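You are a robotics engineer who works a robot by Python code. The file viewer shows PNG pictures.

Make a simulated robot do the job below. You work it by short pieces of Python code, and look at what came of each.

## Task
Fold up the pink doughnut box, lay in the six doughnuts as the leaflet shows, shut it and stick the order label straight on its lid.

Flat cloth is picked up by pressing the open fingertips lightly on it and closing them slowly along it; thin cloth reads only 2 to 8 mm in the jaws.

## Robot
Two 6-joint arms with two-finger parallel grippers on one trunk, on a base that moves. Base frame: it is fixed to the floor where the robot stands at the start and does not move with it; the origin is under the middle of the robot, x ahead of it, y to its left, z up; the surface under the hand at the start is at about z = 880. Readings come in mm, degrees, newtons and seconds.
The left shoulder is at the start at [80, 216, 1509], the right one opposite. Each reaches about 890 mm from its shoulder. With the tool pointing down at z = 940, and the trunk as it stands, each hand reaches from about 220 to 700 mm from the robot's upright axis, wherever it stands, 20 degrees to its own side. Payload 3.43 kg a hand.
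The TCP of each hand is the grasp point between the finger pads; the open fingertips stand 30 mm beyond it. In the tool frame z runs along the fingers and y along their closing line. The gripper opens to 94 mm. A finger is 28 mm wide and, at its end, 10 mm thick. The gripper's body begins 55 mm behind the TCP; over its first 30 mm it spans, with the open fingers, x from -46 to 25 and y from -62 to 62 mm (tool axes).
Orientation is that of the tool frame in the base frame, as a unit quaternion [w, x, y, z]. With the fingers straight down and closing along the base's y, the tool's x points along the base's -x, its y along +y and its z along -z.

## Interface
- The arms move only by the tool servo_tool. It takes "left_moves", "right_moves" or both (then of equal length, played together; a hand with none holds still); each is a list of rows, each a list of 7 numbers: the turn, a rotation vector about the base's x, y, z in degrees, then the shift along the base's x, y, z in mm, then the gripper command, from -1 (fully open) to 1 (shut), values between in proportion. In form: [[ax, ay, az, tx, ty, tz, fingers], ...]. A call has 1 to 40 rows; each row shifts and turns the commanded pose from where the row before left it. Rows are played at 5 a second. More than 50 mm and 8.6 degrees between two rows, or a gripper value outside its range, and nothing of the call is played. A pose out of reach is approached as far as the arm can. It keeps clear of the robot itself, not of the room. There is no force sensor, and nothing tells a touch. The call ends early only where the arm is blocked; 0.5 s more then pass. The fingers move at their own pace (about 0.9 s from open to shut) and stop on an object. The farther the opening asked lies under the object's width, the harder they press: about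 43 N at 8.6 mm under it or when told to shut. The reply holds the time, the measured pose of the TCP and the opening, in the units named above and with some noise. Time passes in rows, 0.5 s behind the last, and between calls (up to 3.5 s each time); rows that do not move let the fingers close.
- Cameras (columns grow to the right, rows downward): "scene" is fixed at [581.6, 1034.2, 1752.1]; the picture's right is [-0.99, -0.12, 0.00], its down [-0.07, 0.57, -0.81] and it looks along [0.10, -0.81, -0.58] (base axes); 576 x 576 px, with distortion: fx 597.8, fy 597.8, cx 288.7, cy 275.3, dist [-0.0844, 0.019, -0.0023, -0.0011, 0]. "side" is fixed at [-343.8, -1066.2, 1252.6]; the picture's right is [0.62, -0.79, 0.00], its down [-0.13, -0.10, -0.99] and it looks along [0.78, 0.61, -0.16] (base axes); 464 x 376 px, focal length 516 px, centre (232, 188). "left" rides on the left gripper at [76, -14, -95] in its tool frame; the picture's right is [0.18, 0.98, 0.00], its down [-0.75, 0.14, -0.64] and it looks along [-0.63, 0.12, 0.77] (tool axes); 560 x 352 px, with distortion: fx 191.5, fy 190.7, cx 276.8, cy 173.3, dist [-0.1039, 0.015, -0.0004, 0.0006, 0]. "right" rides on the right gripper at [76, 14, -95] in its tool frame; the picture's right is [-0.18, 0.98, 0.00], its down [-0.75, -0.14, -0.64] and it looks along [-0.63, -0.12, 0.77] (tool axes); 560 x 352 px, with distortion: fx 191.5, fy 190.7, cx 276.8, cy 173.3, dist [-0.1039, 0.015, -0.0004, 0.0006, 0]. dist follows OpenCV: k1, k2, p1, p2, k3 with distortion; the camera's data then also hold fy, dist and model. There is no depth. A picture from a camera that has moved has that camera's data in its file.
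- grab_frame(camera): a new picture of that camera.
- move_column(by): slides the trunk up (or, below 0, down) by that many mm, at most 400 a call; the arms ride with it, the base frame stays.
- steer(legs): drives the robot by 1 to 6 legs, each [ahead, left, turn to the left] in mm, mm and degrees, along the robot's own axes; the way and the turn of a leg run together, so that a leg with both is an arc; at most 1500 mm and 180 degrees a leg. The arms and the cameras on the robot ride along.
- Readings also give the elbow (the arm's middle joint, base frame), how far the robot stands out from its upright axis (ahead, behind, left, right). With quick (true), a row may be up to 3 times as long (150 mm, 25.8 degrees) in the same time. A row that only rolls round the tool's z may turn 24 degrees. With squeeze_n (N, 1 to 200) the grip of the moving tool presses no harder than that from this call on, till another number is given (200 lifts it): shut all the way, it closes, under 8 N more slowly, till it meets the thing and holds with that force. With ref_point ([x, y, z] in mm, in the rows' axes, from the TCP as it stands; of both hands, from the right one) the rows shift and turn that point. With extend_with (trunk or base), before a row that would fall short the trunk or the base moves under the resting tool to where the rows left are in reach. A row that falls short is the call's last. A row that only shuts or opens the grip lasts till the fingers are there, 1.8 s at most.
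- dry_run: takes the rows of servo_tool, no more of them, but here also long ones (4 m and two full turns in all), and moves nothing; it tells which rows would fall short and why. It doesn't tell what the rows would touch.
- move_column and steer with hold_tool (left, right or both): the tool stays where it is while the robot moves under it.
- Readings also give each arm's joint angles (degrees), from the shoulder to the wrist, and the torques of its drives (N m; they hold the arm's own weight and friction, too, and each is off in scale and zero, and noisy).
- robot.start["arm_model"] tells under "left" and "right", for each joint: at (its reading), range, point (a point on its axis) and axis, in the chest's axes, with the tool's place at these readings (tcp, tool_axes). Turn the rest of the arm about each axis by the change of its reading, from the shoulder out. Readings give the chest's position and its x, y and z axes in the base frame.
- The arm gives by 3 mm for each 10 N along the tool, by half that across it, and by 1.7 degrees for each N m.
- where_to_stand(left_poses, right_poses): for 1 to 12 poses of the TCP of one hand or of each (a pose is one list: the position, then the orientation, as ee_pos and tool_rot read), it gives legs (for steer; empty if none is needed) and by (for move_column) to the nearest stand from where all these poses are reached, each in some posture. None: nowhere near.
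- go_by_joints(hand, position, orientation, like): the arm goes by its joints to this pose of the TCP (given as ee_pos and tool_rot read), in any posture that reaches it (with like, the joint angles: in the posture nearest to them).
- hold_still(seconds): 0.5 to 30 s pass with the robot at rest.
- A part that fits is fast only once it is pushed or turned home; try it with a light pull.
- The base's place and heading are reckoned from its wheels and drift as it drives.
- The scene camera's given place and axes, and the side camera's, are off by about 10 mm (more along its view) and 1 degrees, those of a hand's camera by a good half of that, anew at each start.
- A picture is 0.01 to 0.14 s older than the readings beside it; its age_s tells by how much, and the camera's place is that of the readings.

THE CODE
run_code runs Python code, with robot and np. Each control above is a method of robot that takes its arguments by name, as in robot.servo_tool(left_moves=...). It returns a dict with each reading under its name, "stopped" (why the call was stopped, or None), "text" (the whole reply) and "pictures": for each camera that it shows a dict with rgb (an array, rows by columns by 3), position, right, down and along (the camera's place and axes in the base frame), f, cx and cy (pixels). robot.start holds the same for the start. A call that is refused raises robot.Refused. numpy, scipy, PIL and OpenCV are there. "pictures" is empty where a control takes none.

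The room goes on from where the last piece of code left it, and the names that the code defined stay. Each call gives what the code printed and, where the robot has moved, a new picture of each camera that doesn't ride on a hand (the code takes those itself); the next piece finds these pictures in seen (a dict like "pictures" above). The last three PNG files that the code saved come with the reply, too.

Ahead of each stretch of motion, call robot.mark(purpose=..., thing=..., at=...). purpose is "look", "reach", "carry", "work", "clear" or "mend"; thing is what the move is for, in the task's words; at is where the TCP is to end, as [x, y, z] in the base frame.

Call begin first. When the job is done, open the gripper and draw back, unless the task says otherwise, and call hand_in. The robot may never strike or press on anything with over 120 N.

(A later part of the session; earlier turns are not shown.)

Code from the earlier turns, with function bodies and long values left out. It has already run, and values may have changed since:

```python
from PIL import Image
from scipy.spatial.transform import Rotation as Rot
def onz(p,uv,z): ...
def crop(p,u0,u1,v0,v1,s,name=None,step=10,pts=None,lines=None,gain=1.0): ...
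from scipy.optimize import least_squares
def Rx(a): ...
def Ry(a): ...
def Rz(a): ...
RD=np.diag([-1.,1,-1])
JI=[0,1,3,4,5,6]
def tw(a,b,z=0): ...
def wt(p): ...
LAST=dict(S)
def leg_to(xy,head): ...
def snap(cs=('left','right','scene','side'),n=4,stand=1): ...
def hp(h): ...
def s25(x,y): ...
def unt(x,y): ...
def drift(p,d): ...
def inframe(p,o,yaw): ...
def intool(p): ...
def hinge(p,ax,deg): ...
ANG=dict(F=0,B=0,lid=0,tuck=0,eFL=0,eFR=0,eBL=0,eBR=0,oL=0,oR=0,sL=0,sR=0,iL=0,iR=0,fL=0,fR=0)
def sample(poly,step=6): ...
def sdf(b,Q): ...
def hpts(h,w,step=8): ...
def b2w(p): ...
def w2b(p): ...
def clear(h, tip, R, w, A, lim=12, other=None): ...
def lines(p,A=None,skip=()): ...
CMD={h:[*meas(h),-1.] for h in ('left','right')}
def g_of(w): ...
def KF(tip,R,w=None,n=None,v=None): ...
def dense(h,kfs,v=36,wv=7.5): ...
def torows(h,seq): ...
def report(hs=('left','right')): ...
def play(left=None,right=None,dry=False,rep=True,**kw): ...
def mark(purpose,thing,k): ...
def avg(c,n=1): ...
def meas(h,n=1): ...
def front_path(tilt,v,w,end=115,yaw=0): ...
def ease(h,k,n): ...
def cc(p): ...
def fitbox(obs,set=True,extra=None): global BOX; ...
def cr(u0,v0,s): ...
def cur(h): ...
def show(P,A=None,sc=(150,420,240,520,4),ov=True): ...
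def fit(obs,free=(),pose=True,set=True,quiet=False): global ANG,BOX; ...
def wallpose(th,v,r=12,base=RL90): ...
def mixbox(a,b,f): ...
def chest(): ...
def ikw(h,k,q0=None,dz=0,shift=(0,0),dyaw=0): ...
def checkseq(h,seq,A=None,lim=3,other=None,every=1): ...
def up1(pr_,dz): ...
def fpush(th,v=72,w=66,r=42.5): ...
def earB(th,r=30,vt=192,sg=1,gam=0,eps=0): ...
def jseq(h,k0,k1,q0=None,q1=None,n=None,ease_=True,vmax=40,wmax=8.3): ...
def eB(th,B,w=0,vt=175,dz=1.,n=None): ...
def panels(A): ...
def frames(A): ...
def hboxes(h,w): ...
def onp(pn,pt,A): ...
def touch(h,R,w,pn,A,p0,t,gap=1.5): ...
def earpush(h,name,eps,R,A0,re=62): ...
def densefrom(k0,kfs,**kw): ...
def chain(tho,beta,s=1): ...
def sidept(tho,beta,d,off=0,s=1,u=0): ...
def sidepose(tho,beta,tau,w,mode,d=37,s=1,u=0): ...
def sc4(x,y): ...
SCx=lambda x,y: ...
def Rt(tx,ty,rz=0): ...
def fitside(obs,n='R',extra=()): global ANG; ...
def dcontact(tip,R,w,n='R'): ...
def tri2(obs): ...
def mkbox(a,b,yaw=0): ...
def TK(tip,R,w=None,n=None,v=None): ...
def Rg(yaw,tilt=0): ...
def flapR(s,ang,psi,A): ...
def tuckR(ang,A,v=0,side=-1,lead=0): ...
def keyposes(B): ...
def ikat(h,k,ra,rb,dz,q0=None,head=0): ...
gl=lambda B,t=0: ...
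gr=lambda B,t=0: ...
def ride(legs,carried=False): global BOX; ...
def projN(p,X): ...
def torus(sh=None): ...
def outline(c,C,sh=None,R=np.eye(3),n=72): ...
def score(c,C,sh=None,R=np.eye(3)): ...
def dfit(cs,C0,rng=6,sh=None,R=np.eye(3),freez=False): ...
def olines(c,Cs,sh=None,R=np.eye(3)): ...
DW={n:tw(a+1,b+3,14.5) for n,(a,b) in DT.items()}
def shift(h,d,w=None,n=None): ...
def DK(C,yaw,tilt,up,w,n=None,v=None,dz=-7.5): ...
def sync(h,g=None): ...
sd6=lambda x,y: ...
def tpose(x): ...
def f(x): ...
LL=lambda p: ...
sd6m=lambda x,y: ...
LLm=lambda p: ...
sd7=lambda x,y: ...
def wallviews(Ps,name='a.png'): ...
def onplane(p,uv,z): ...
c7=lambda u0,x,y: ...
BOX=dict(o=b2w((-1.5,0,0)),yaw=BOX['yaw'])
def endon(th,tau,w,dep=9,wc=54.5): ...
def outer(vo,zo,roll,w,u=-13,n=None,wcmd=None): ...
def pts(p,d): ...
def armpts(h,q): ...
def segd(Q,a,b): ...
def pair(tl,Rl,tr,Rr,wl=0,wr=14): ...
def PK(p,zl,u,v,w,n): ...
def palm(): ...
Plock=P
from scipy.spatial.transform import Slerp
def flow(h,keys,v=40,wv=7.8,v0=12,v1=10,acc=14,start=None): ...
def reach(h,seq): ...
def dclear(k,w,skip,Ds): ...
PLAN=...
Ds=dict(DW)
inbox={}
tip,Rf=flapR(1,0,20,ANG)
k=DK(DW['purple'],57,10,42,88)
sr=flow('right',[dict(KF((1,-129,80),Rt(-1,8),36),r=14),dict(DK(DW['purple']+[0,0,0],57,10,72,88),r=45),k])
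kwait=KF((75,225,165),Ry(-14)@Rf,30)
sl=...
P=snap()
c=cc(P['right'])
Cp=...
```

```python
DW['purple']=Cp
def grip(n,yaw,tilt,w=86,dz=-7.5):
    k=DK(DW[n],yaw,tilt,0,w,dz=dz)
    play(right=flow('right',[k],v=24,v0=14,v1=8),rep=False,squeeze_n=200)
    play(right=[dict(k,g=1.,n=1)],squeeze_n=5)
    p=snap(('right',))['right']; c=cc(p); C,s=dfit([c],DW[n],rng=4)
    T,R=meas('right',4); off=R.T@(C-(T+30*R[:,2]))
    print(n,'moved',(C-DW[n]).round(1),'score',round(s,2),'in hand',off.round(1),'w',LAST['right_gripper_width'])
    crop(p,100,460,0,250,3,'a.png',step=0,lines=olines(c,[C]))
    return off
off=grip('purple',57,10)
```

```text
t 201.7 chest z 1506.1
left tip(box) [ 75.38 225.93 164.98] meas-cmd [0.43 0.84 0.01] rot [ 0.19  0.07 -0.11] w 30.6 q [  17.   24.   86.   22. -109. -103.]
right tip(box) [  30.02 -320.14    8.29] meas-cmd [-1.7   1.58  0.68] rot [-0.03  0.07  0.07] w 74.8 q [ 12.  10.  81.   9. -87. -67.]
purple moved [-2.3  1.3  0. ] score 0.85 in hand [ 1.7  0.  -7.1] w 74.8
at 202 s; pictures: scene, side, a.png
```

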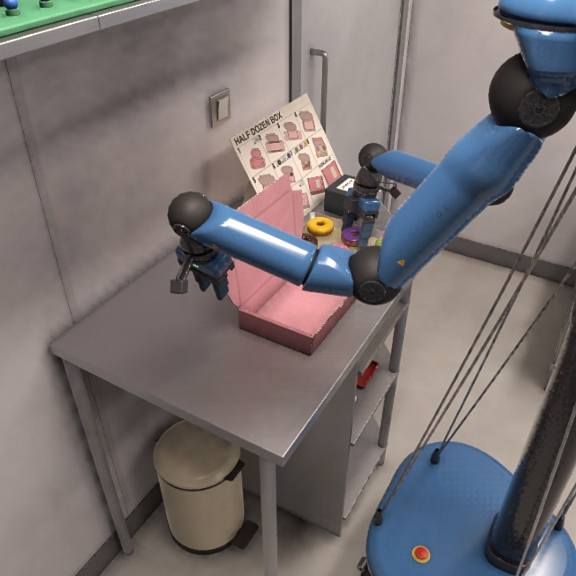

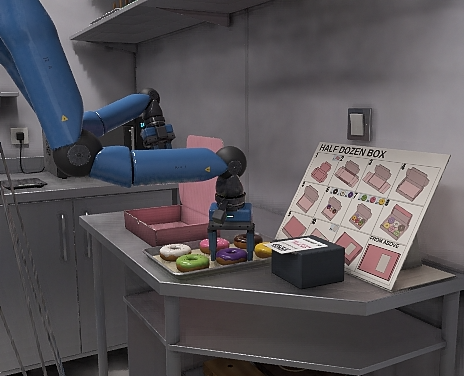

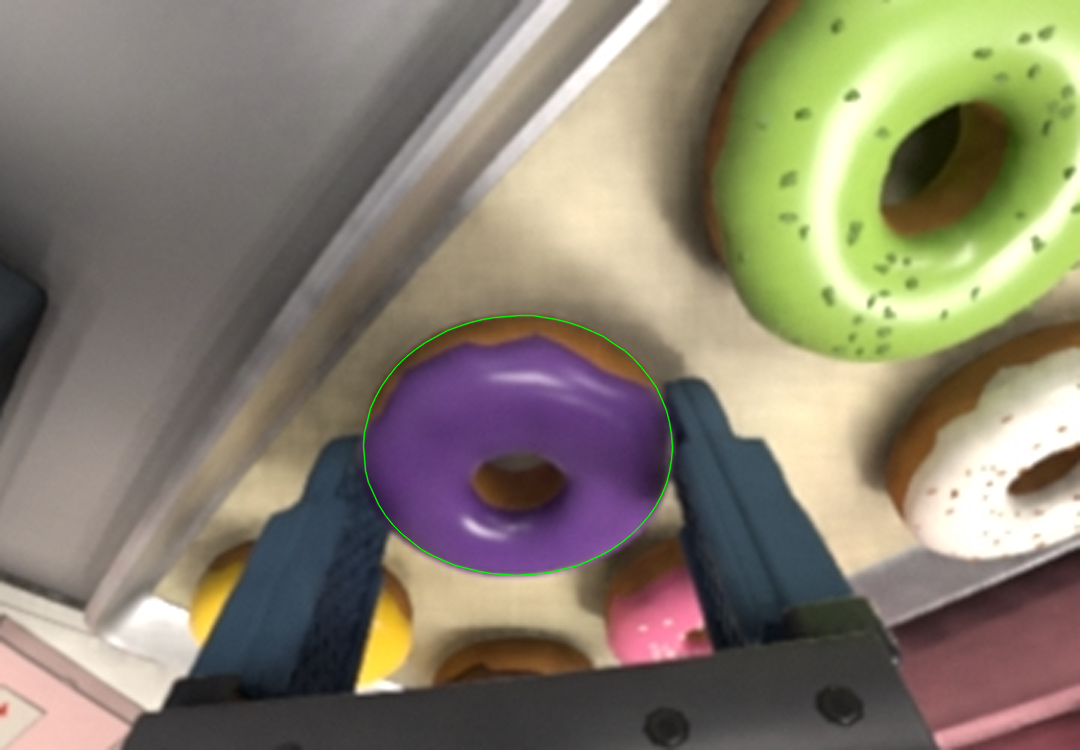

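```python
def CK(C,yaw,tilt,off,w=None,**kw):
    R=Rz(BOX['yaw'])@Rg(yaw,tilt); tip=C-R@off; return dict(T=tip-30*R[:,2],R=R,g=None if w is None else g_of(w),**kw)
def carry(n,ypick,off,zc=88,zs=76,dry=False,via=None):
    c,yaw,tilt=PLAN[n]; T,R,g=CMD['right']; C0=T+30*R[:,2]+R@off
    k1=CK(np.r_[C0[:2],881+zc],ypick,tilt,off,r=30); k2=CK(b2w((*c,zc)),yaw,tilt,off,r=30); k3=CK(b2w((*c,zs)),yaw,tilt,off)
    s=flow('right',[k1]+([CK(b2w((*via,zc)),(ypick+yaw)/2,tilt,off,r=60)] if via else [])+[k2,k3],v=38,v0=10,v1=10,acc=11)
    reach('right',s); checkseq('right',[(a,b,g_of(76)) for a,b,_ in s],lim=8)
    print([tuple(w2b(T+30*R[:,2]+R@off).round().astype(int).tolist()) for T,R,g in s])
    if dry: return
    mark('carry',n+' doughnut',CK(b2w((*c,16)),yaw,tilt,off))
    play(right=s)
carry('purple',57,off,dry=True)
```

```text
15 rows; ik err 0.0 q min [-37.   9.  60.   1. -98. -66.] max [ 11.  31.  94.   9. -81.  -6.] max step [5. 4. 6. 1. 5. 6.]
[(30, -324, 29), (30, -324, 53), (30, -313, 83), (31, -277, 88), (32, -240, 88), (33, -203, 88), (34, -170, 88), (35, -133, 88), (35, -96, 88), (36, -59, 88), (37, -26, 88), (38, 11, 88), (39, 45, 88), (39, 71, 85), (40, 79, 76)]
at 202 s; pictures: none, as the robot has not moved
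```

```python
carry('purple',57,off)
P=snap(); c=cc(P['right'])
T,R=meas('right',4); Ch=T+30*R[:,2]+R@off; print(w2b(Ch))
crop(P['right'],0,560,0,352,2.5,'a.png',step=0,lines=olines(c,[Ch])+lines(P['right'],ANG))
crop(P['right'],0,560,0,352,2.5,'b.png',step=0,gain=1.2)
```

```text
15 rows; ik err 0.0 q min [-37.   9.  60.   1. -98. -66.] max [ 11.  31.  94.   9. -81.  -6.] max step [5. 4. 6. 1. 5. 6.]
[(30, -324, 29), (30, -324, 53), (30, -313, 83), (31, -277, 88), (32, -240, 88), (33, -203, 88), (34, -170, 88), (35, -133, 88), (35, -96, 88), (36, -59, 88), (37, -26, 88), (38, 11, 88), (39, 45, 88), (39, 71, 85), (40, 79, 76)]
t 205.2 chest z 1506.1
left tip(box) [ 75.54 225.8  164.95] meas-cmd [ 0.59  0.71 -0.01] rot [ 0.2   0.08 -0.11] w 30.6 q [  17.   24.   86.   22. -109. -103.]
right tip(box) [40.95 82.22 70.54] meas-cmd [-0.51  1.66  1.26] rot [0.02 0.2  0.2 ] w 74.8 q [-37.  31.  60.   1. -81.  -6.]
[38.91 80.17 77.26]
at 205 s; pictures: scene, side, a.png, b.png
```

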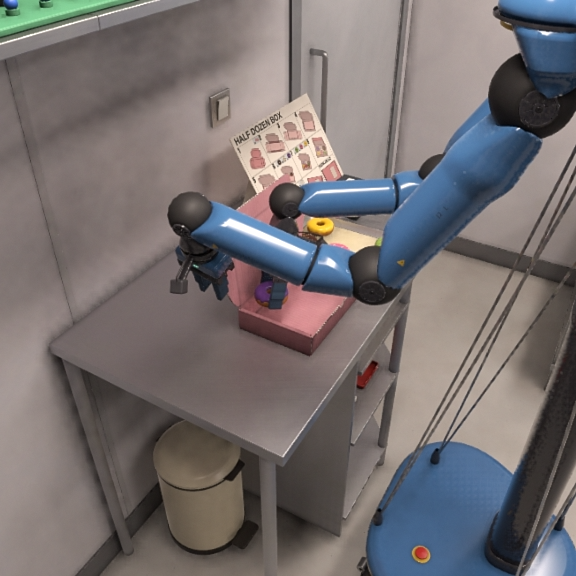

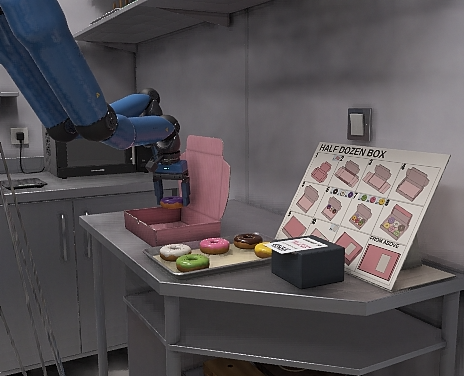

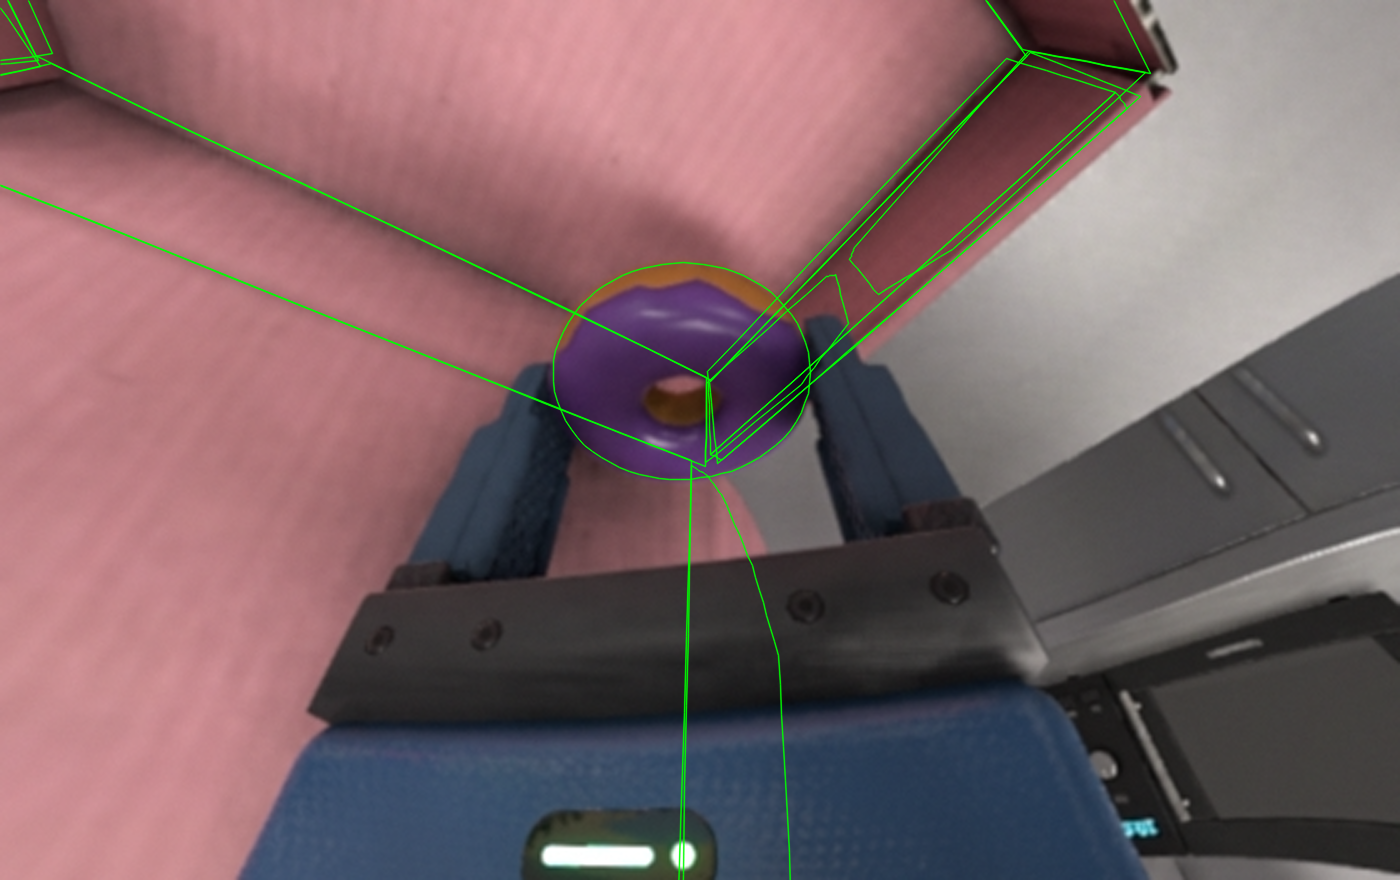

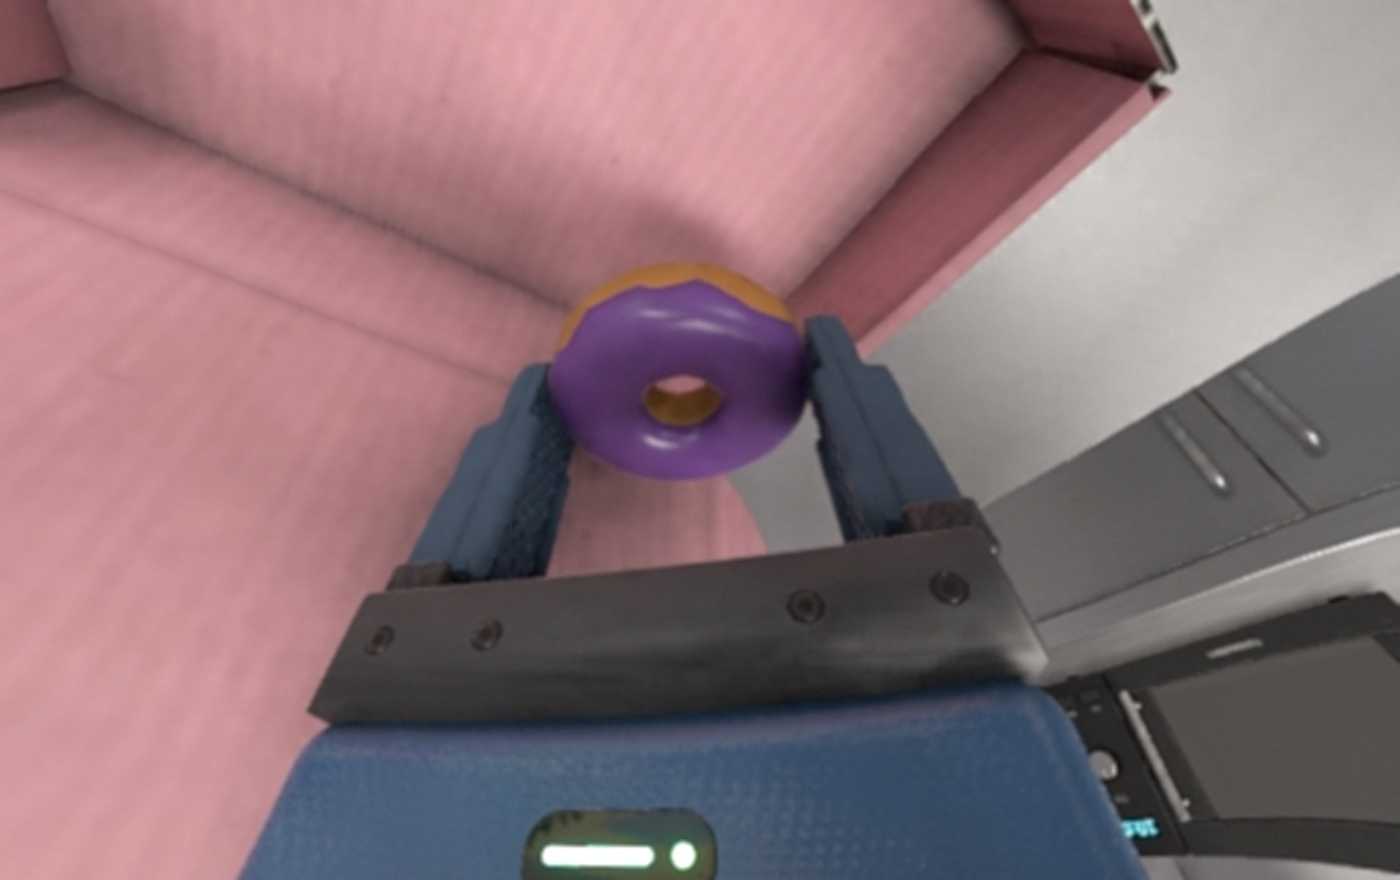

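```python
R_=P['right']
for nm,z,pp in (('Lfoot',1.3,[(1028,45),(900,175),(790,298)]),('Ltop',55.5,[(1148,82),(1000,217),(860,340)]),('Lout',55.5,[(1171,93),(1020,225),(868,357)]),('Bfoot',1.3,[(70,82),(300,190),(560,305)]),('Bcrease',54,[(0,190),(250,285),(510,385)]),('Rfoot',1.3,[(47,0),(70,78)]),('Ffoot',1.3,[(1000,5),(1028,45)]),('Ftop',53.5,[(1130,0),(1165,70)])):
    print(nm,[onplane(R_,s25(*q),z)[:2].round(1).tolist() for q in pp])
print('earlier view')
R0=Plock['right']
for nm,z,pp in (('Rfoot',1.3,[(612,52),(660,215),(722,480)]),('Rtop',55.5,[(550,80),(640,350)]),('Rout',55.5,[(482,62),(600,350)]),('Bfoot',1.3,[(730,481),(1000,450),(1275,420)]),('Lfoot',1.3,[(1275,420),(1395,305)])):
    print(nm,[onplane(R0,s25(*q),z)[:2].round(1).tolist() for q in pp])
```

```text
Lfoot [[-89.3, 130.0], [-35.4, 129.5], [28.2, 132.4]]
Ltop [[-90.8, 129.4], [-47.5, 130.6], [5.9, 131.0]]
Lout [[-93.9, 137.0], [-50.0, 137.8], [9.4, 139.3]]
Bfoot [[90.3, -126.1], [90.1, -55.6], [86.5, 49.9]]
Bcrease [[94.7, -105.6], [92.6, -44.6], [90.6, 40.5]]
Rfoot [[67.4, -124.2], [88.9, -125.8]]
Ffoot [[-89.3, 112.9], [-89.3, 130.0]]
Ftop [[-95.1, 109.8], [-95.5, 131.8]]
earlier view
Rfoot [[-81.7, -127.1], [-40.9, -125.1], [86.6, -125.4]]
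Rtop [[-85.5, -127.4], [-34.8, -127.2]]
Rout [[-89.9, -136.2], [-36.4, -135.7]]
Bfoot [[88.0, -121.8], [86.1, 1.6], [87.9, 133.6]]
Lfoot [[87.9, 133.6], [26.0, 132.0]]
at 205 s; pictures: none, as the robot has not moved
```

```python
BOX=dict(o=b2w((-0.3,3,0)),yaw=BOX['yaw']+0.8)
PLAN={'purple':((39.5,79.5),45,10),'white':((39.5,0),45,10),'choc':((39.5,-79.5),-45,10),'yellow':((-39.5,79.5),-45,-10),'pink':((-39.5,0),45,-10),'green':((-39.5,-79.5),45,-10)}
INB={}
def put(n,off,d=(0,0),z=16,w=80):
    c,yaw,tilt=PLAN[n]; T,R=meas('right',4); e=T-CMD['right'][0]; e[2]=0
    C=b2w((c[0]+d[0],c[1]+d[1],z))-e*0.7
    k=CK(C,yaw,tilt,off); ka=CK(C+[0,0,50],yaw,tilt,off,r=6)
    play(right=flow('right',[ka,k],v=20,v0=10,v1=5,acc=8))
    T,R=meas('right',4); Ch=T+30*R[:,2]+R@off; dz=T[2]-CMD['right'][0][2]; print('doughnut at',w2b(Ch).round(1))
    if dz<3.5:
        mark('clear',n+' doughnut',CK(C+[0,0,65],yaw,tilt,off))
        play(right=[dict(k,g=g_of(w),n=1)],rep=False); print('w',LAST['right_gripper_width']); INB[n]=Ch
    P=snap(); c=cc(P['right'])
    crop(P['right'],0,560,0,352,2.5,'a.png',step=0,gain=1.2,lines=olines(c,list(INB.values()))+lines(P['right'],ANG))
    return P
P=put('purple',off)
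crop(P['left'],100,330,60,240,5,'b.png',step=0,gain=1.2)
```

```text
t 206.7 chest z 1506.1
left tip(box) [ 78.94 221.71 164.96] meas-cmd [ 0.6  0.7 -0. ] rot [ 0.2   0.08 -0.11] w 30.6 q [  17.   24.   86.   22. -109. -103.]
right tip(box) [42.49 81.13  9.69] meas-cmd [0.65 0.75 0.41] rot [ 0.03  0.18 -0.22] w 74.8 q [-38.  34.  43.   1. -68.  -6.]
doughnut at [40.4 79.1 16.4]
w 79.9
at 207 s; pictures: scene, side, a.png, b.png
```

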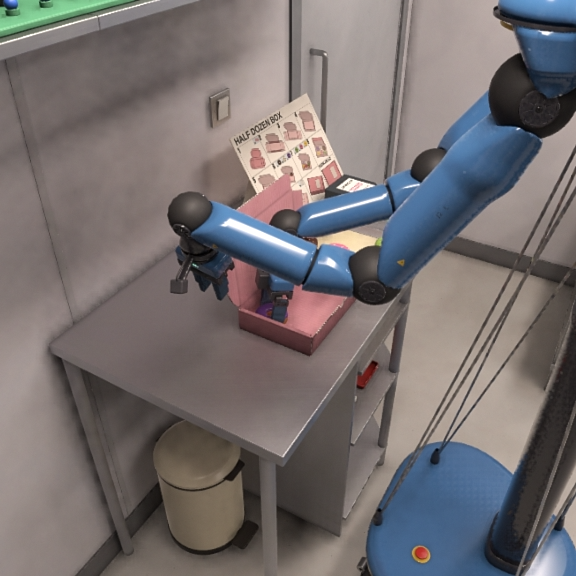

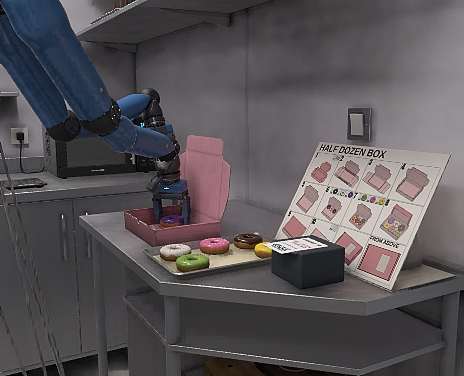

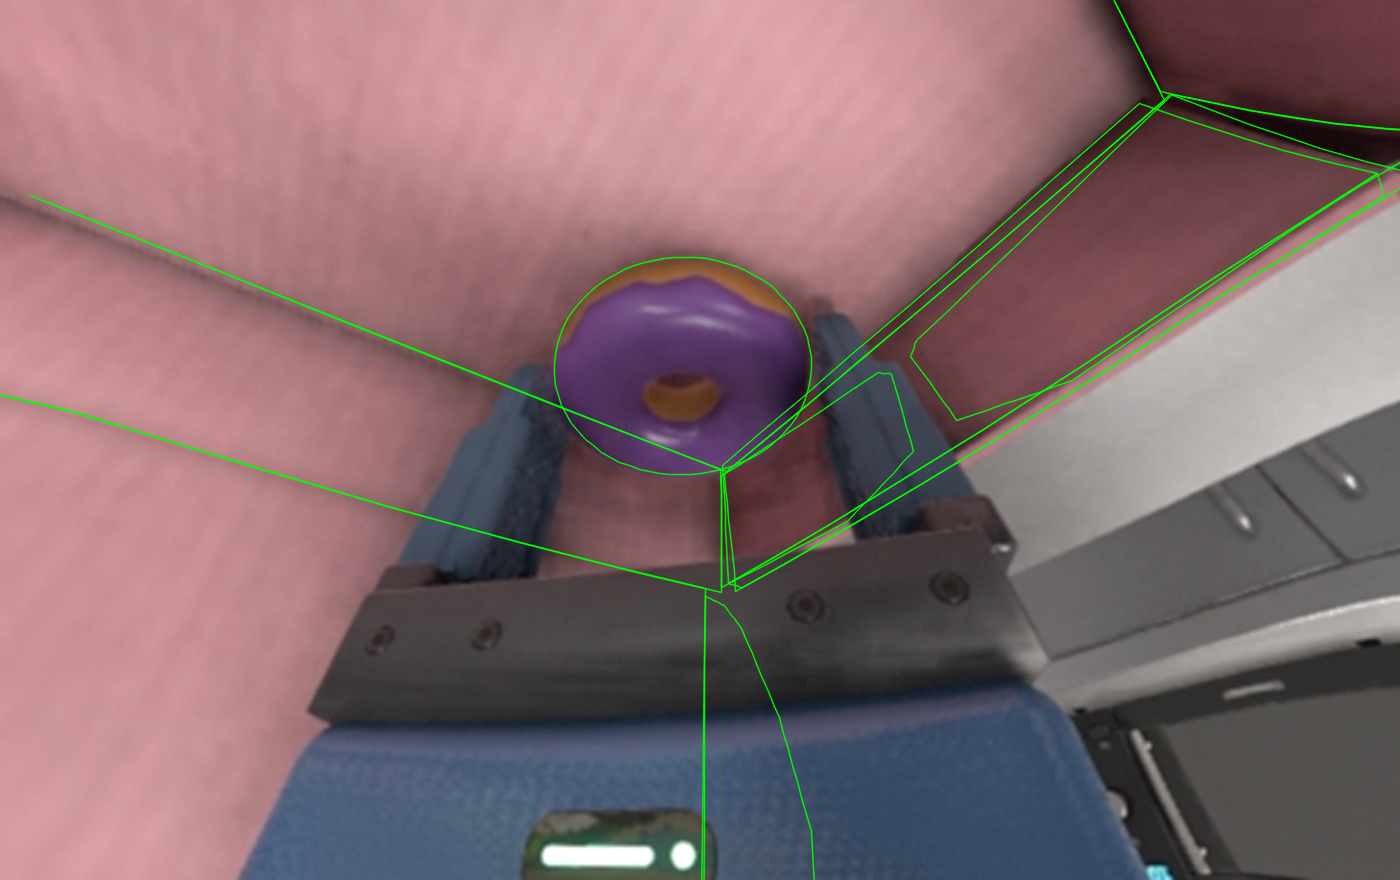

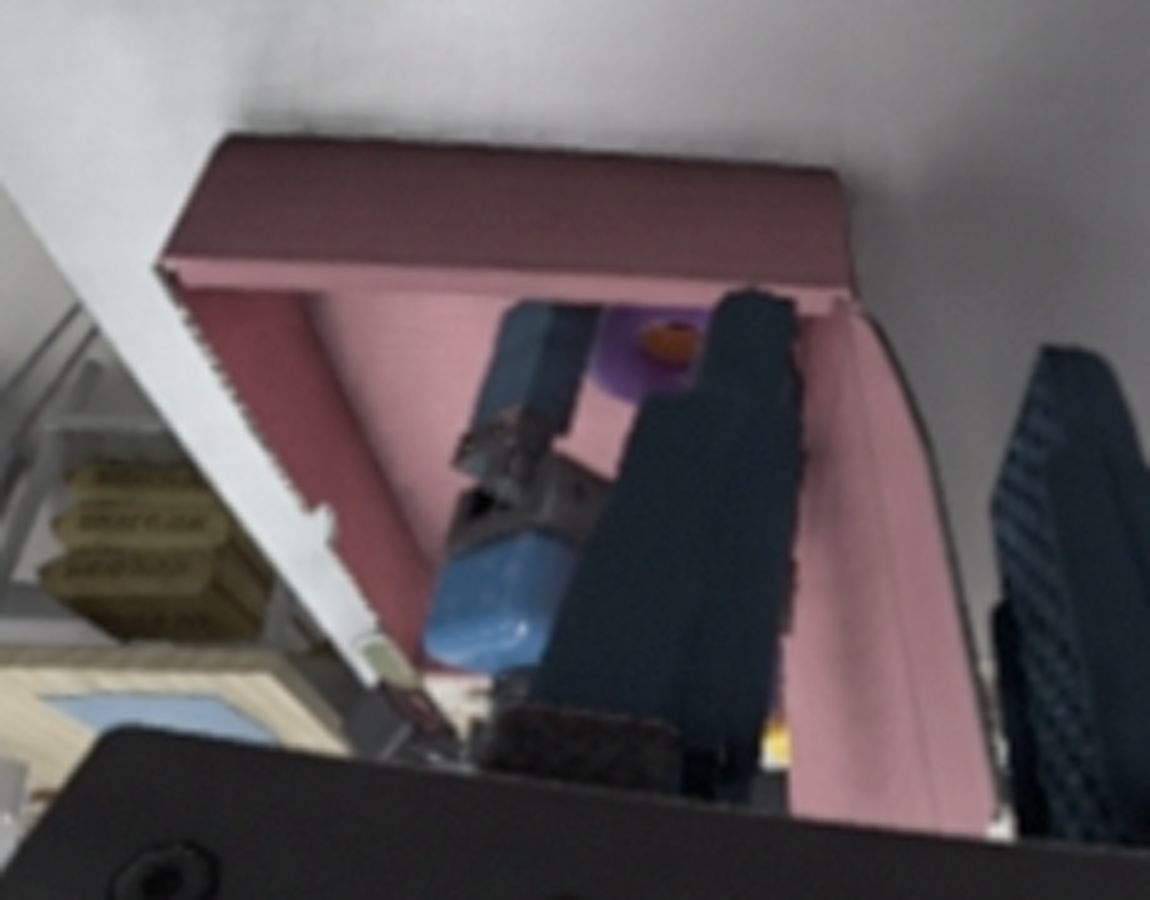

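```python
def togo(n,yaw,tilt,w=88,up=40,zt=76,dry=False):
    T,R,g=CMD['right']; tip=T+30*R[:,2]
    k0=dict(T=T+[0,0,881+zt-tip[2]],R=R,g=g,r=16)
    k1=DK(DW[n],yaw,tilt,zt-7,w); k1['r']=30; k2=DK(DW[n],yaw,tilt,up,w)
    s=flow('right',[k0,k1,k2],v=42,v0=12,v1=12); reach('right',s); checkseq('right',s,lim=1)
    print([tuple(w2b(T+30*R[:,2]).round().astype(int).tolist()) for T,R,g in s])
    if dry: return
    mark('reach',n+' doughnut',DK(DW[n],yaw,tilt,0,w))
    play(right=s,squeeze_n=200,rep=False); report(('right',))
    P=snap(); c=cc(P['right']); C,sc=dfit([c],DW[n]); print(n,wt(C).round(1),(C-DW[n]).round(1),round(sc,2)); DW[n]=C
    crop(P['right'],0,560,0,352,2.5,'a.png',step=0,lines=olines(c,[C]+list(INB.values())))
    return P
for n,b in (('white',(92.8,-611.4)),('pink',(199.6,-610.3)),('choc',(294.5,-611.5)),('green',(92.7,-709.2)),('yellow',(297.2,-712.4))): DW[n]=tw(*b,15)
P=togo('white',47,10)
crop(P['left'],100,330,60,240,5,'b.png',step=0,gain=1.2)
```

```text
12 rows; ik err 0.0 q min [-38.  -9.  49.   1. -97. -42.] max [ -3.  33. 112.   7. -72.  -6.] max step [ 6.  6. 12.  1.  7.  6.]
[(42, 80, 27), (42, 80, 57), (31, 54, 76), (17, 17, 76), (2, -19, 76), (-12, -56, 76), (-28, -96, 76), (-43, -133, 76), (-57, -169, 76), (-72, -206, 76), (-81, -230, 64), (-80, -231, 47)]
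right tip(box) [ -80.16 -230.45   47.92] meas-cmd [-0.1   0.71  0.9 ] rot [0.3  0.   0.14] w 90.9 q [ -3.  -9. 109.   7. -92. -42.]
white [  94.6 -615.2   15. ] [ 0.2 -4.2  0. ] 0.28
at 210 s; pictures: scene, side, a.png, b.png
```

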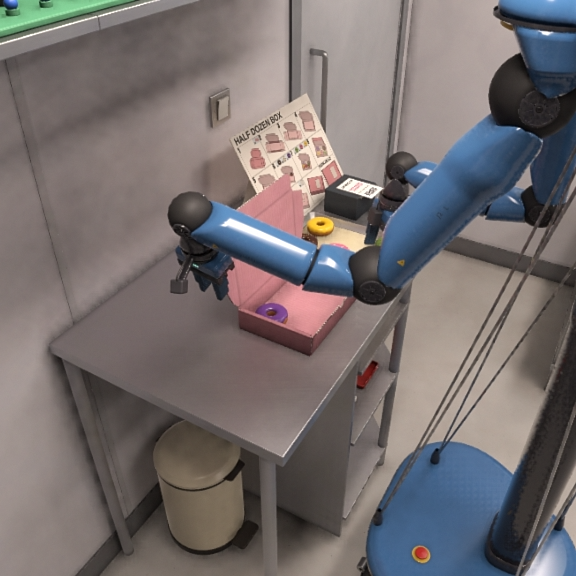

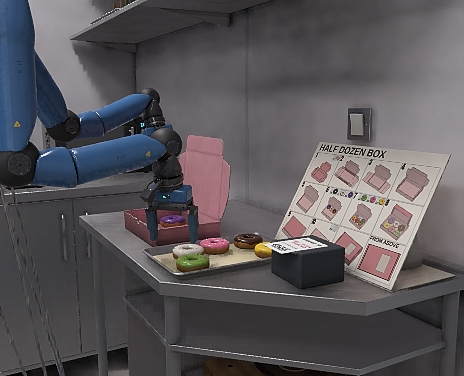

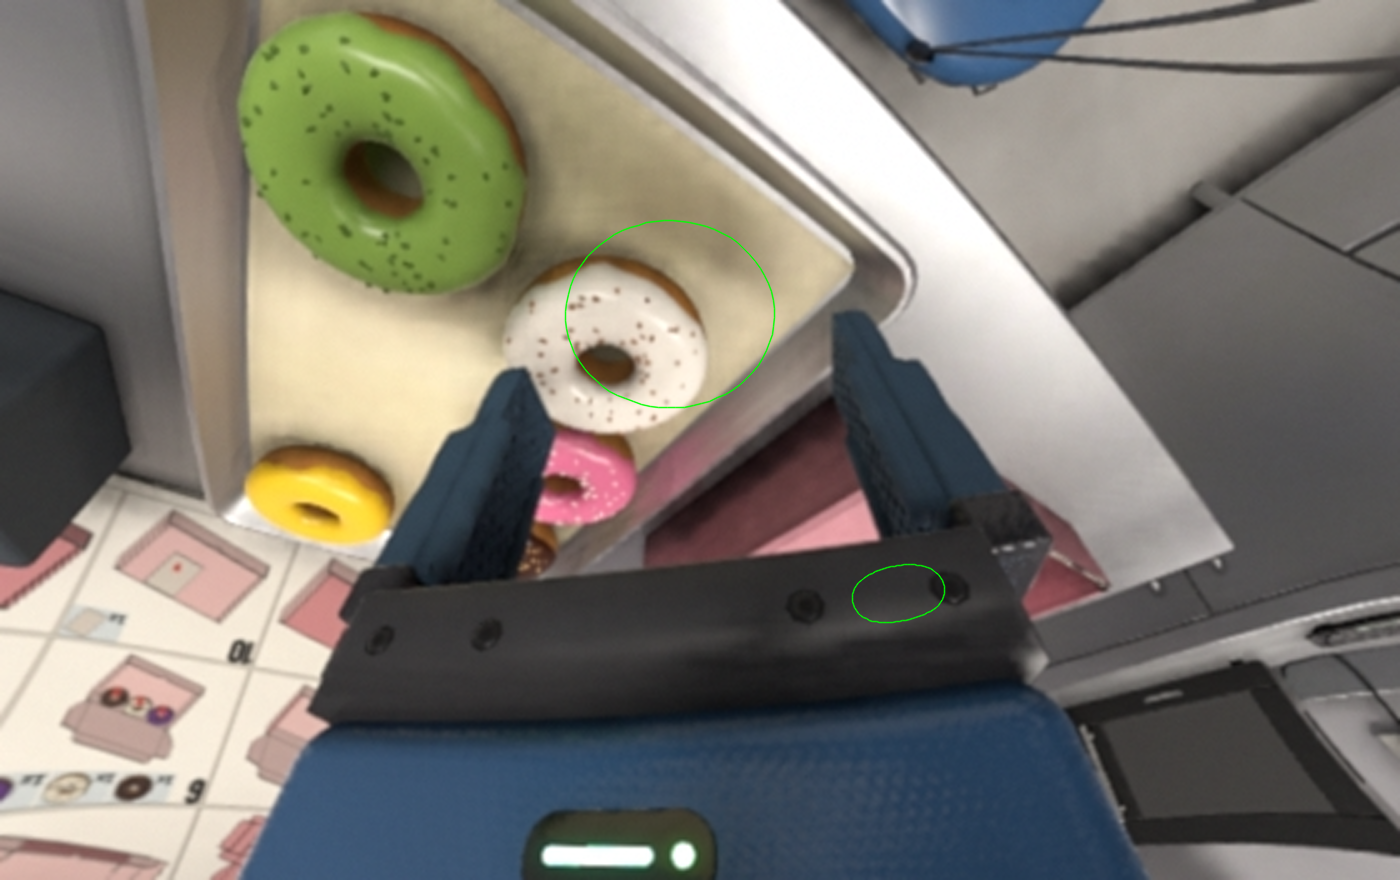

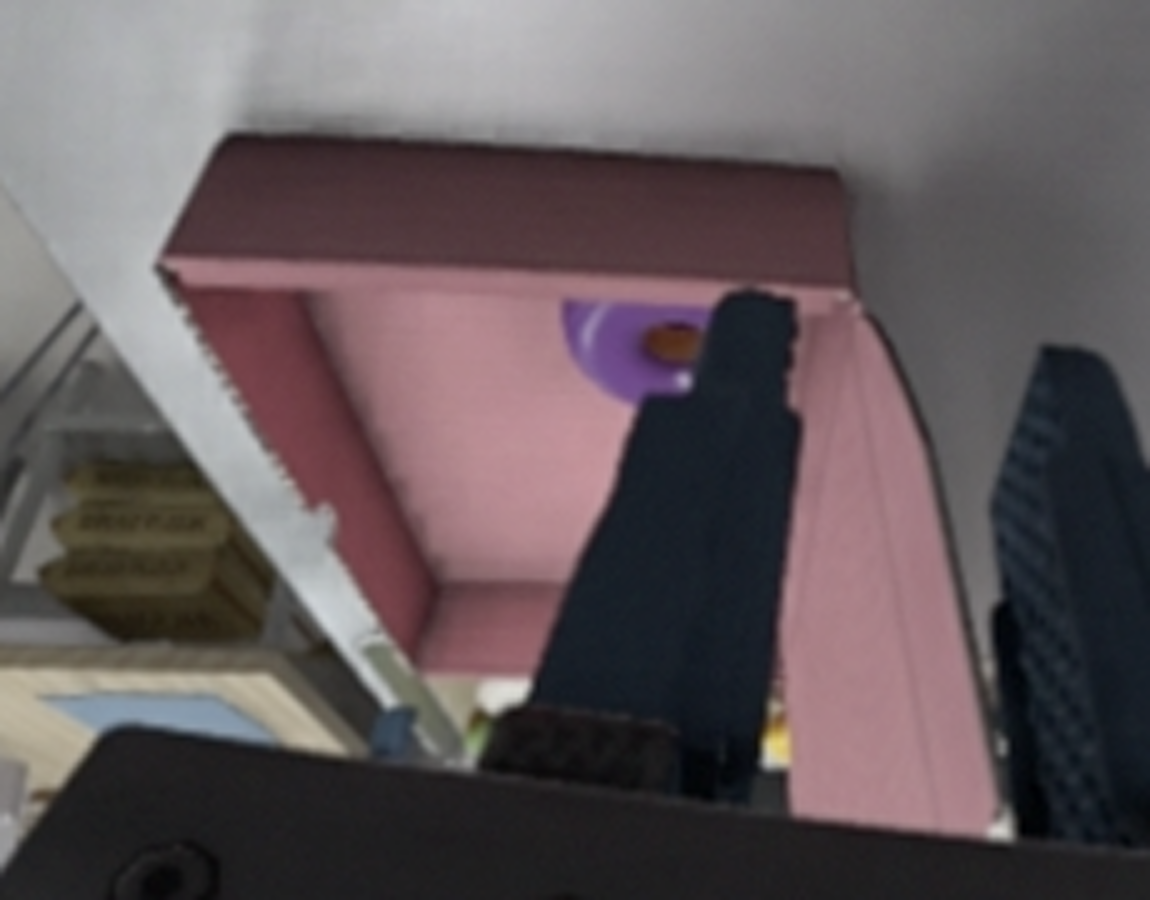

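```python
c=cc(P['right']); Pw=P
g={'white':s25(606,345),'green':s25(380,160),'yellow':s25(318,495),'pink':s25(565,473)}
out={}
for n,uv in g.items():
    C0=onz(c,uv,881+15); C,sc=dfit([c],C0,rng=10); out[n]=C; print(n,wt(C).round(1),'was',wt(DW[n]).round(1),round(sc,2))
for nm,z,pp in (('paper',0,[(853,262),(520,3),(700,410),(248,200),(245,480)]),('rim',17,[(915,275),(600,0),(800,400),(160,200),(208,490)])):
    print(nm,[wt(onz(c,s25(*q),881+z))[:2].round(1).tolist() for q in pp])
crop(P['right'],0,560,0,352,2.5,'a.png',step=0,lines=olines(c,list(out.values())))
Image.fromarray(np.vstack([crop(p['side'],130,290,200,285,8,step=0,gain=1.2) for p in (Plock,P)])).save('b.png')
print(LAST['text'][:1500])
```

```text
white [ 122.  -626.2   15. ] was [  94.6 -615.2   15. ] 0.67
green [  92.8 -712.5   15. ] was [  92.7 -709.2   15. ] 0.69
yellow [ 297.8 -712.    15. ] was [ 297.2 -712.4   15. ] 0.97
pink [ 203.9 -606.9   15. ] was [ 199.6 -610.3   15. ] 0.5
paper [[42.0, -569.3], [40.2, -698.9], [137.9, -568.4], [138.1, -757.5], [337.2, -760.6]]
rim [[28.6, -559.2], [26.1, -681.4], [95.1, -548.1], [138.6, -773.6], [327.4, -771.6]]
t: 210.4
left_ee_pos: [836.5, 142.8, 1074.3]
left_tool_rot: [0.147, 0.832, 0.524, -0.108]
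left_gripper_width: 30.6
left_joint angles: [17.1, 24.0, 0.0, 86.4, 22.2, -108.6, -103.1]
left_joint torques: [-0.44, 12.68, -0.89, 7.36, 0.33, 0.04, -0.09]
left_elbow: [530.0, 245.6, 1191.0]
right_ee_pos: [505.9, -221.9, 957.7]
right_tool_rot: [0.087, -0.205, 0.975, 0.019]
right_gripper_width: 90.9
right_joint angles: [-3.1, -9.0, 0.0, 108.8, 7.0, -92.4, -42.0]
right_joint torques: [-0.14, 6.1, -0.58, 5.83, 0.03, 0.11, 0.11]
right_elbow: [169.9, -133.5, 1141.9]
right joints allow a turn about the tool's z of: [210.0, -130.0]
trunk travel left (down, up): [-838.0, 2.0]
robot x, y, heading: [200.9, 87.4, -22.0]
stands out: [616.0, 389.0, 427.0, 365.0]
chest position: [197.0, 89.7, 1506.1]
chest axes: [[0.9261, -0.3774, 0.0], [0.3774, 0.9261, 0.0], [0.0, 0.0, 1.0]]
at 210 s; pictures: a.png, b.png
```

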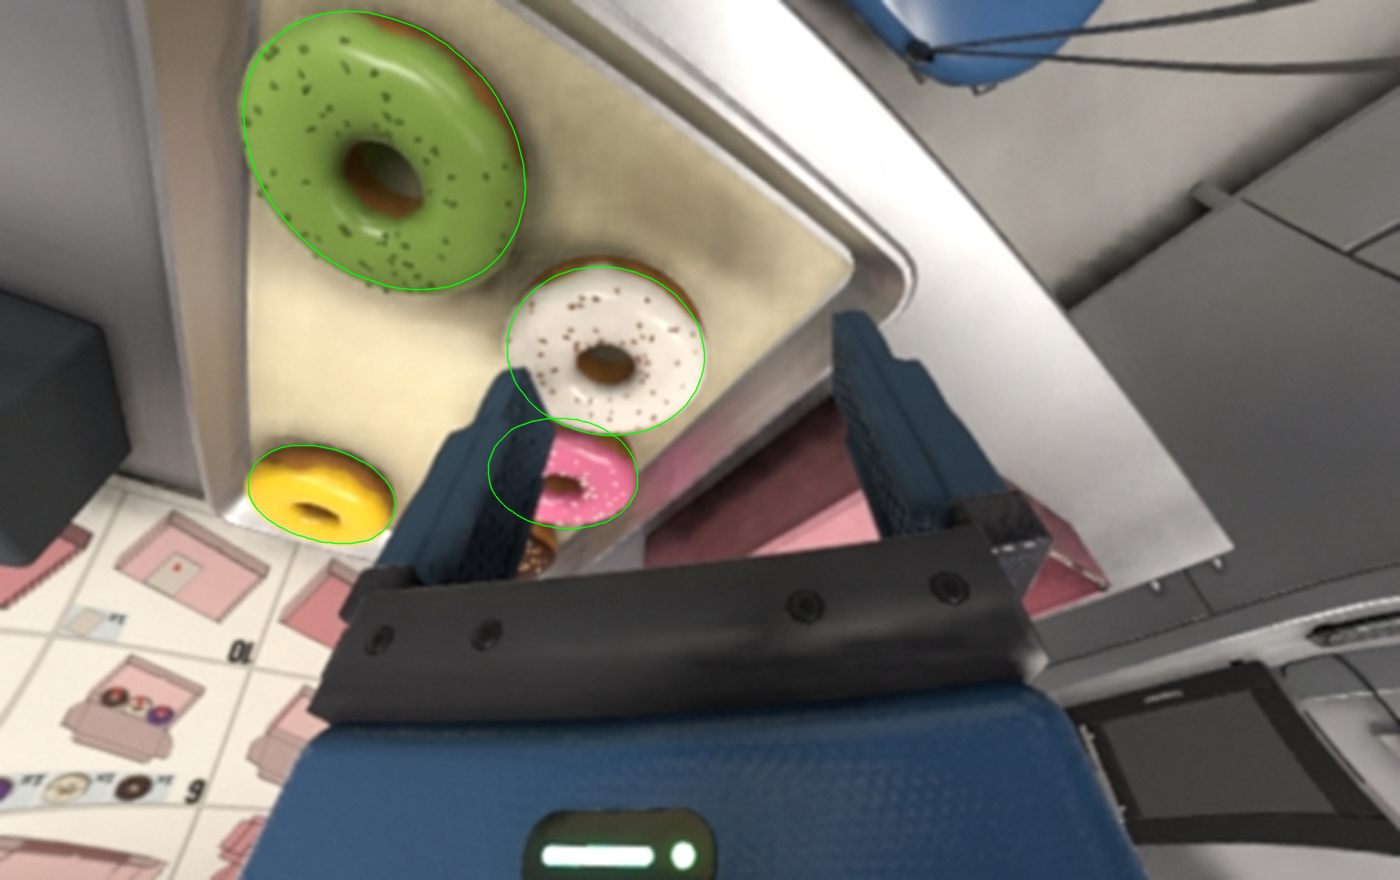

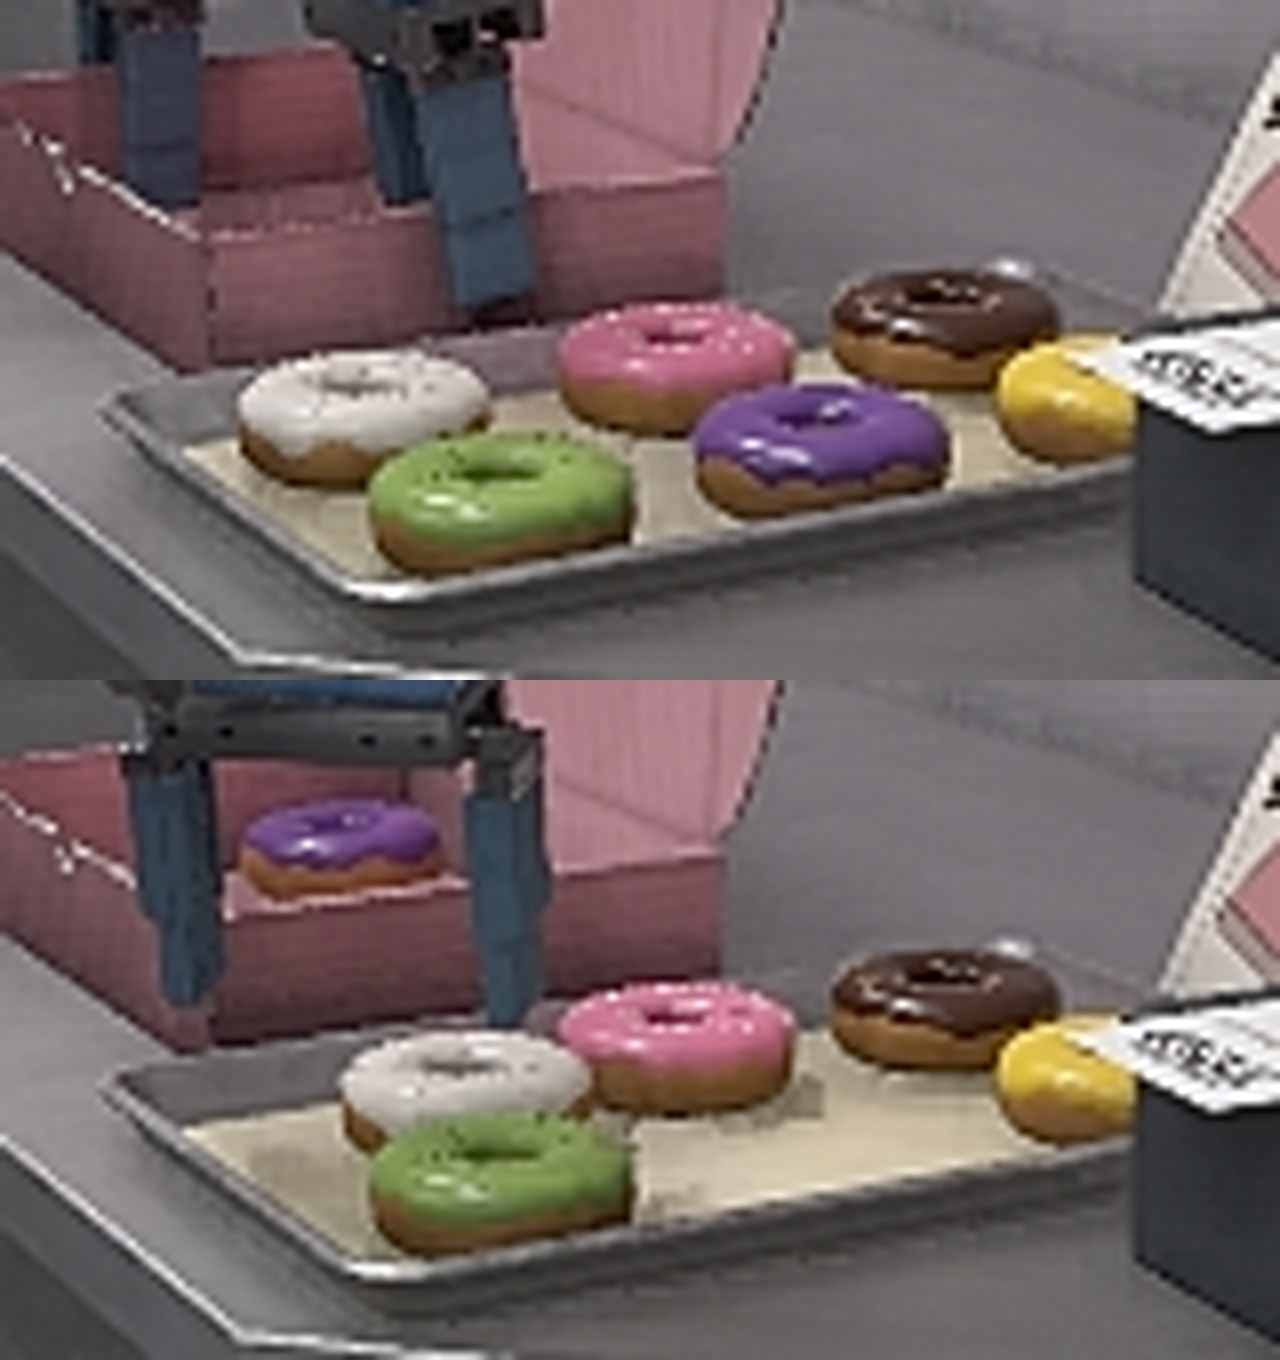

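```python
p=snap(('right',))['right']; c=cc(p)
def ofit(c,pts,C0):
    "centre from hand-picked outline pixels"
    def f(x):
        o,nn=outline(c,C0+[x[0],x[1],0],n=200); r=[]
        for q in pts:
            i=np.argmin(np.linalg.norm(o-q,axis=1)); r.append((np.array(q)-o[i])@nn[i])
        return r
    s=least_squares(f,[0,0],diff_step=None,x_scale=1,jac='3-point',method='trf'); print(np.round(s.fun,1)); return C0+[*s.x,0]
C=ofit(c,[s25(*q) for q in ((605,257),(550,270),(503,340),(660,270),(707,355),(680,410),(610,433))],out['white'])
print(wt(C)); DW['white']=C; DW['green']=tw(92.8,-711,15); DW['yellow']=tw(297.6,-712,15)
for y in (35,41,47): print(y,dclear(DK(C,y,10,0,86),86,'white',{n:DW[n] for n in ('pink','green','choc','yellow')}))
crop(p,150,350,50,220,6,'a.png',step=0,lines=olines(c,[C]))
```

```text
[ 0.1 -0.   1.6  1.1  0.3  1.2  1.4]
[ 118.74 -627.34   15.  ]
35 {}
41 {}
47 {}
at 210 s; pictures: a.png
```

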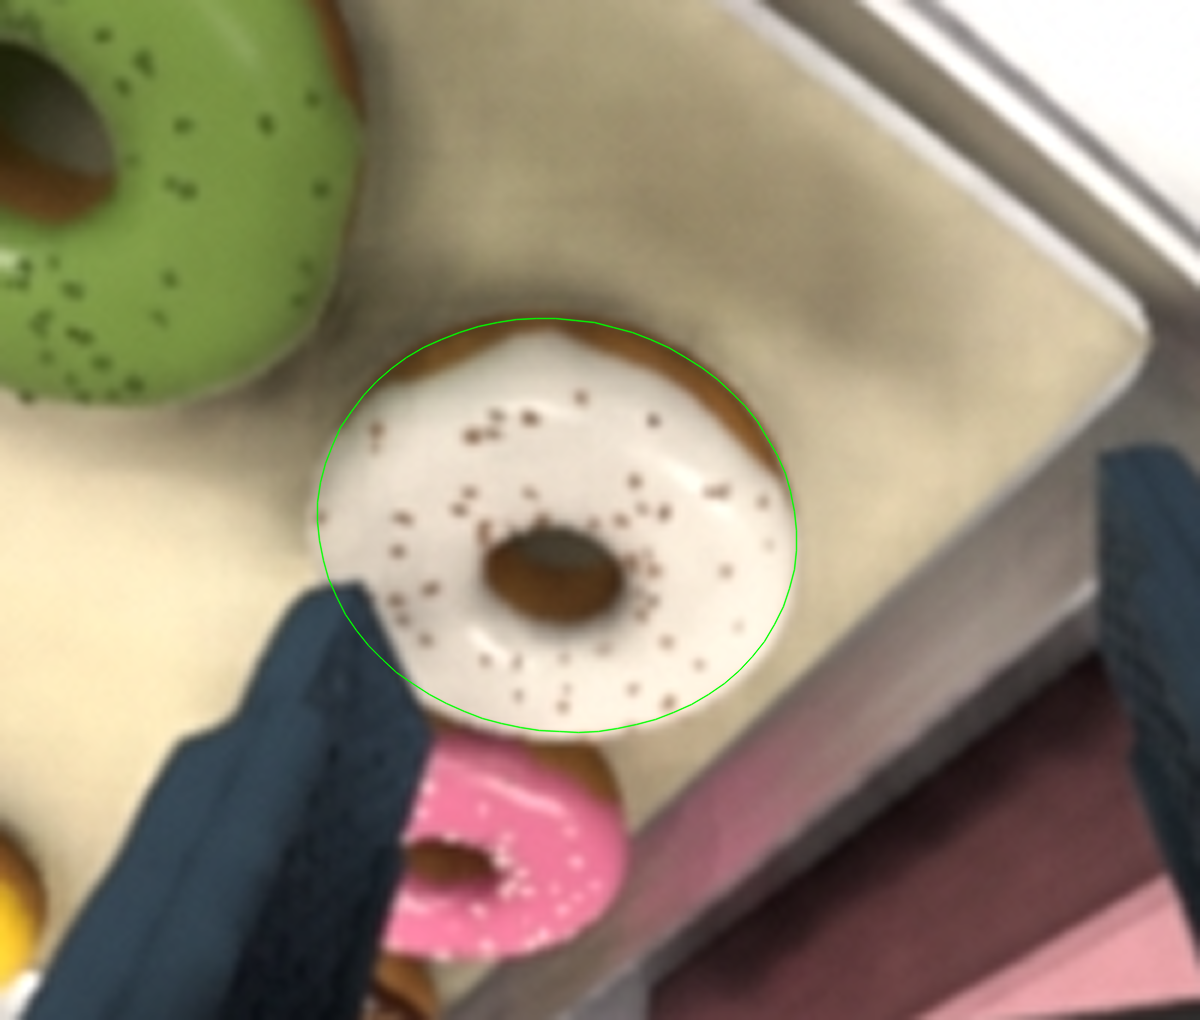

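```python
DW['white']=tw(119.4,-627.3,15)
def grip(n,yaw,tilt,w=86,dz=-7.5,via=None):
    k=DK(DW[n],yaw,tilt,0,w,dz=dz); mark('reach',n+' doughnut',k)
    ks=([dict(DK(DW[n],yaw,tilt,via,w,dz=dz),r=7)] if via else [])+[k]
    play(right=flow('right',ks,v=24,v0=14,v1=8),rep=False,squeeze_n=200)
    play(right=[dict(k,g=1.,n=1)],squeeze_n=5,rep=False); report(('right',))
    p=snap(('right',))['right']; c=cc(p); C,s=dfit([c],DW[n],rng=4)
    T,R=meas('right',4); off=R.T@(C-(T+30*R[:,2]))
    print(n,'moved',(C-DW[n]).round(1),'score',round(s,2),'in hand',off.round(1),'w',LAST['right_gripper_width'])
    crop(p,100,460,0,250,3,'a.png',step=0,lines=olines(c,[C]))
    return off
off=grip('white',45,10,w=90,via=35)
```

```text
right tip(box) [ -47.38 -240.22    9.14] meas-cmd [1.26 1.45 1.53] rot [ 0.37  0.32 -0.05] w 74.1 q [ -1.  -4.  97.   7. -86. -43.]
white moved [ 4.7 -0.4  0. ] score 0.71 in hand [-2.  -2.5 -5.6] w 74.1
at 214 s; pictures: scene, side, a.png
```

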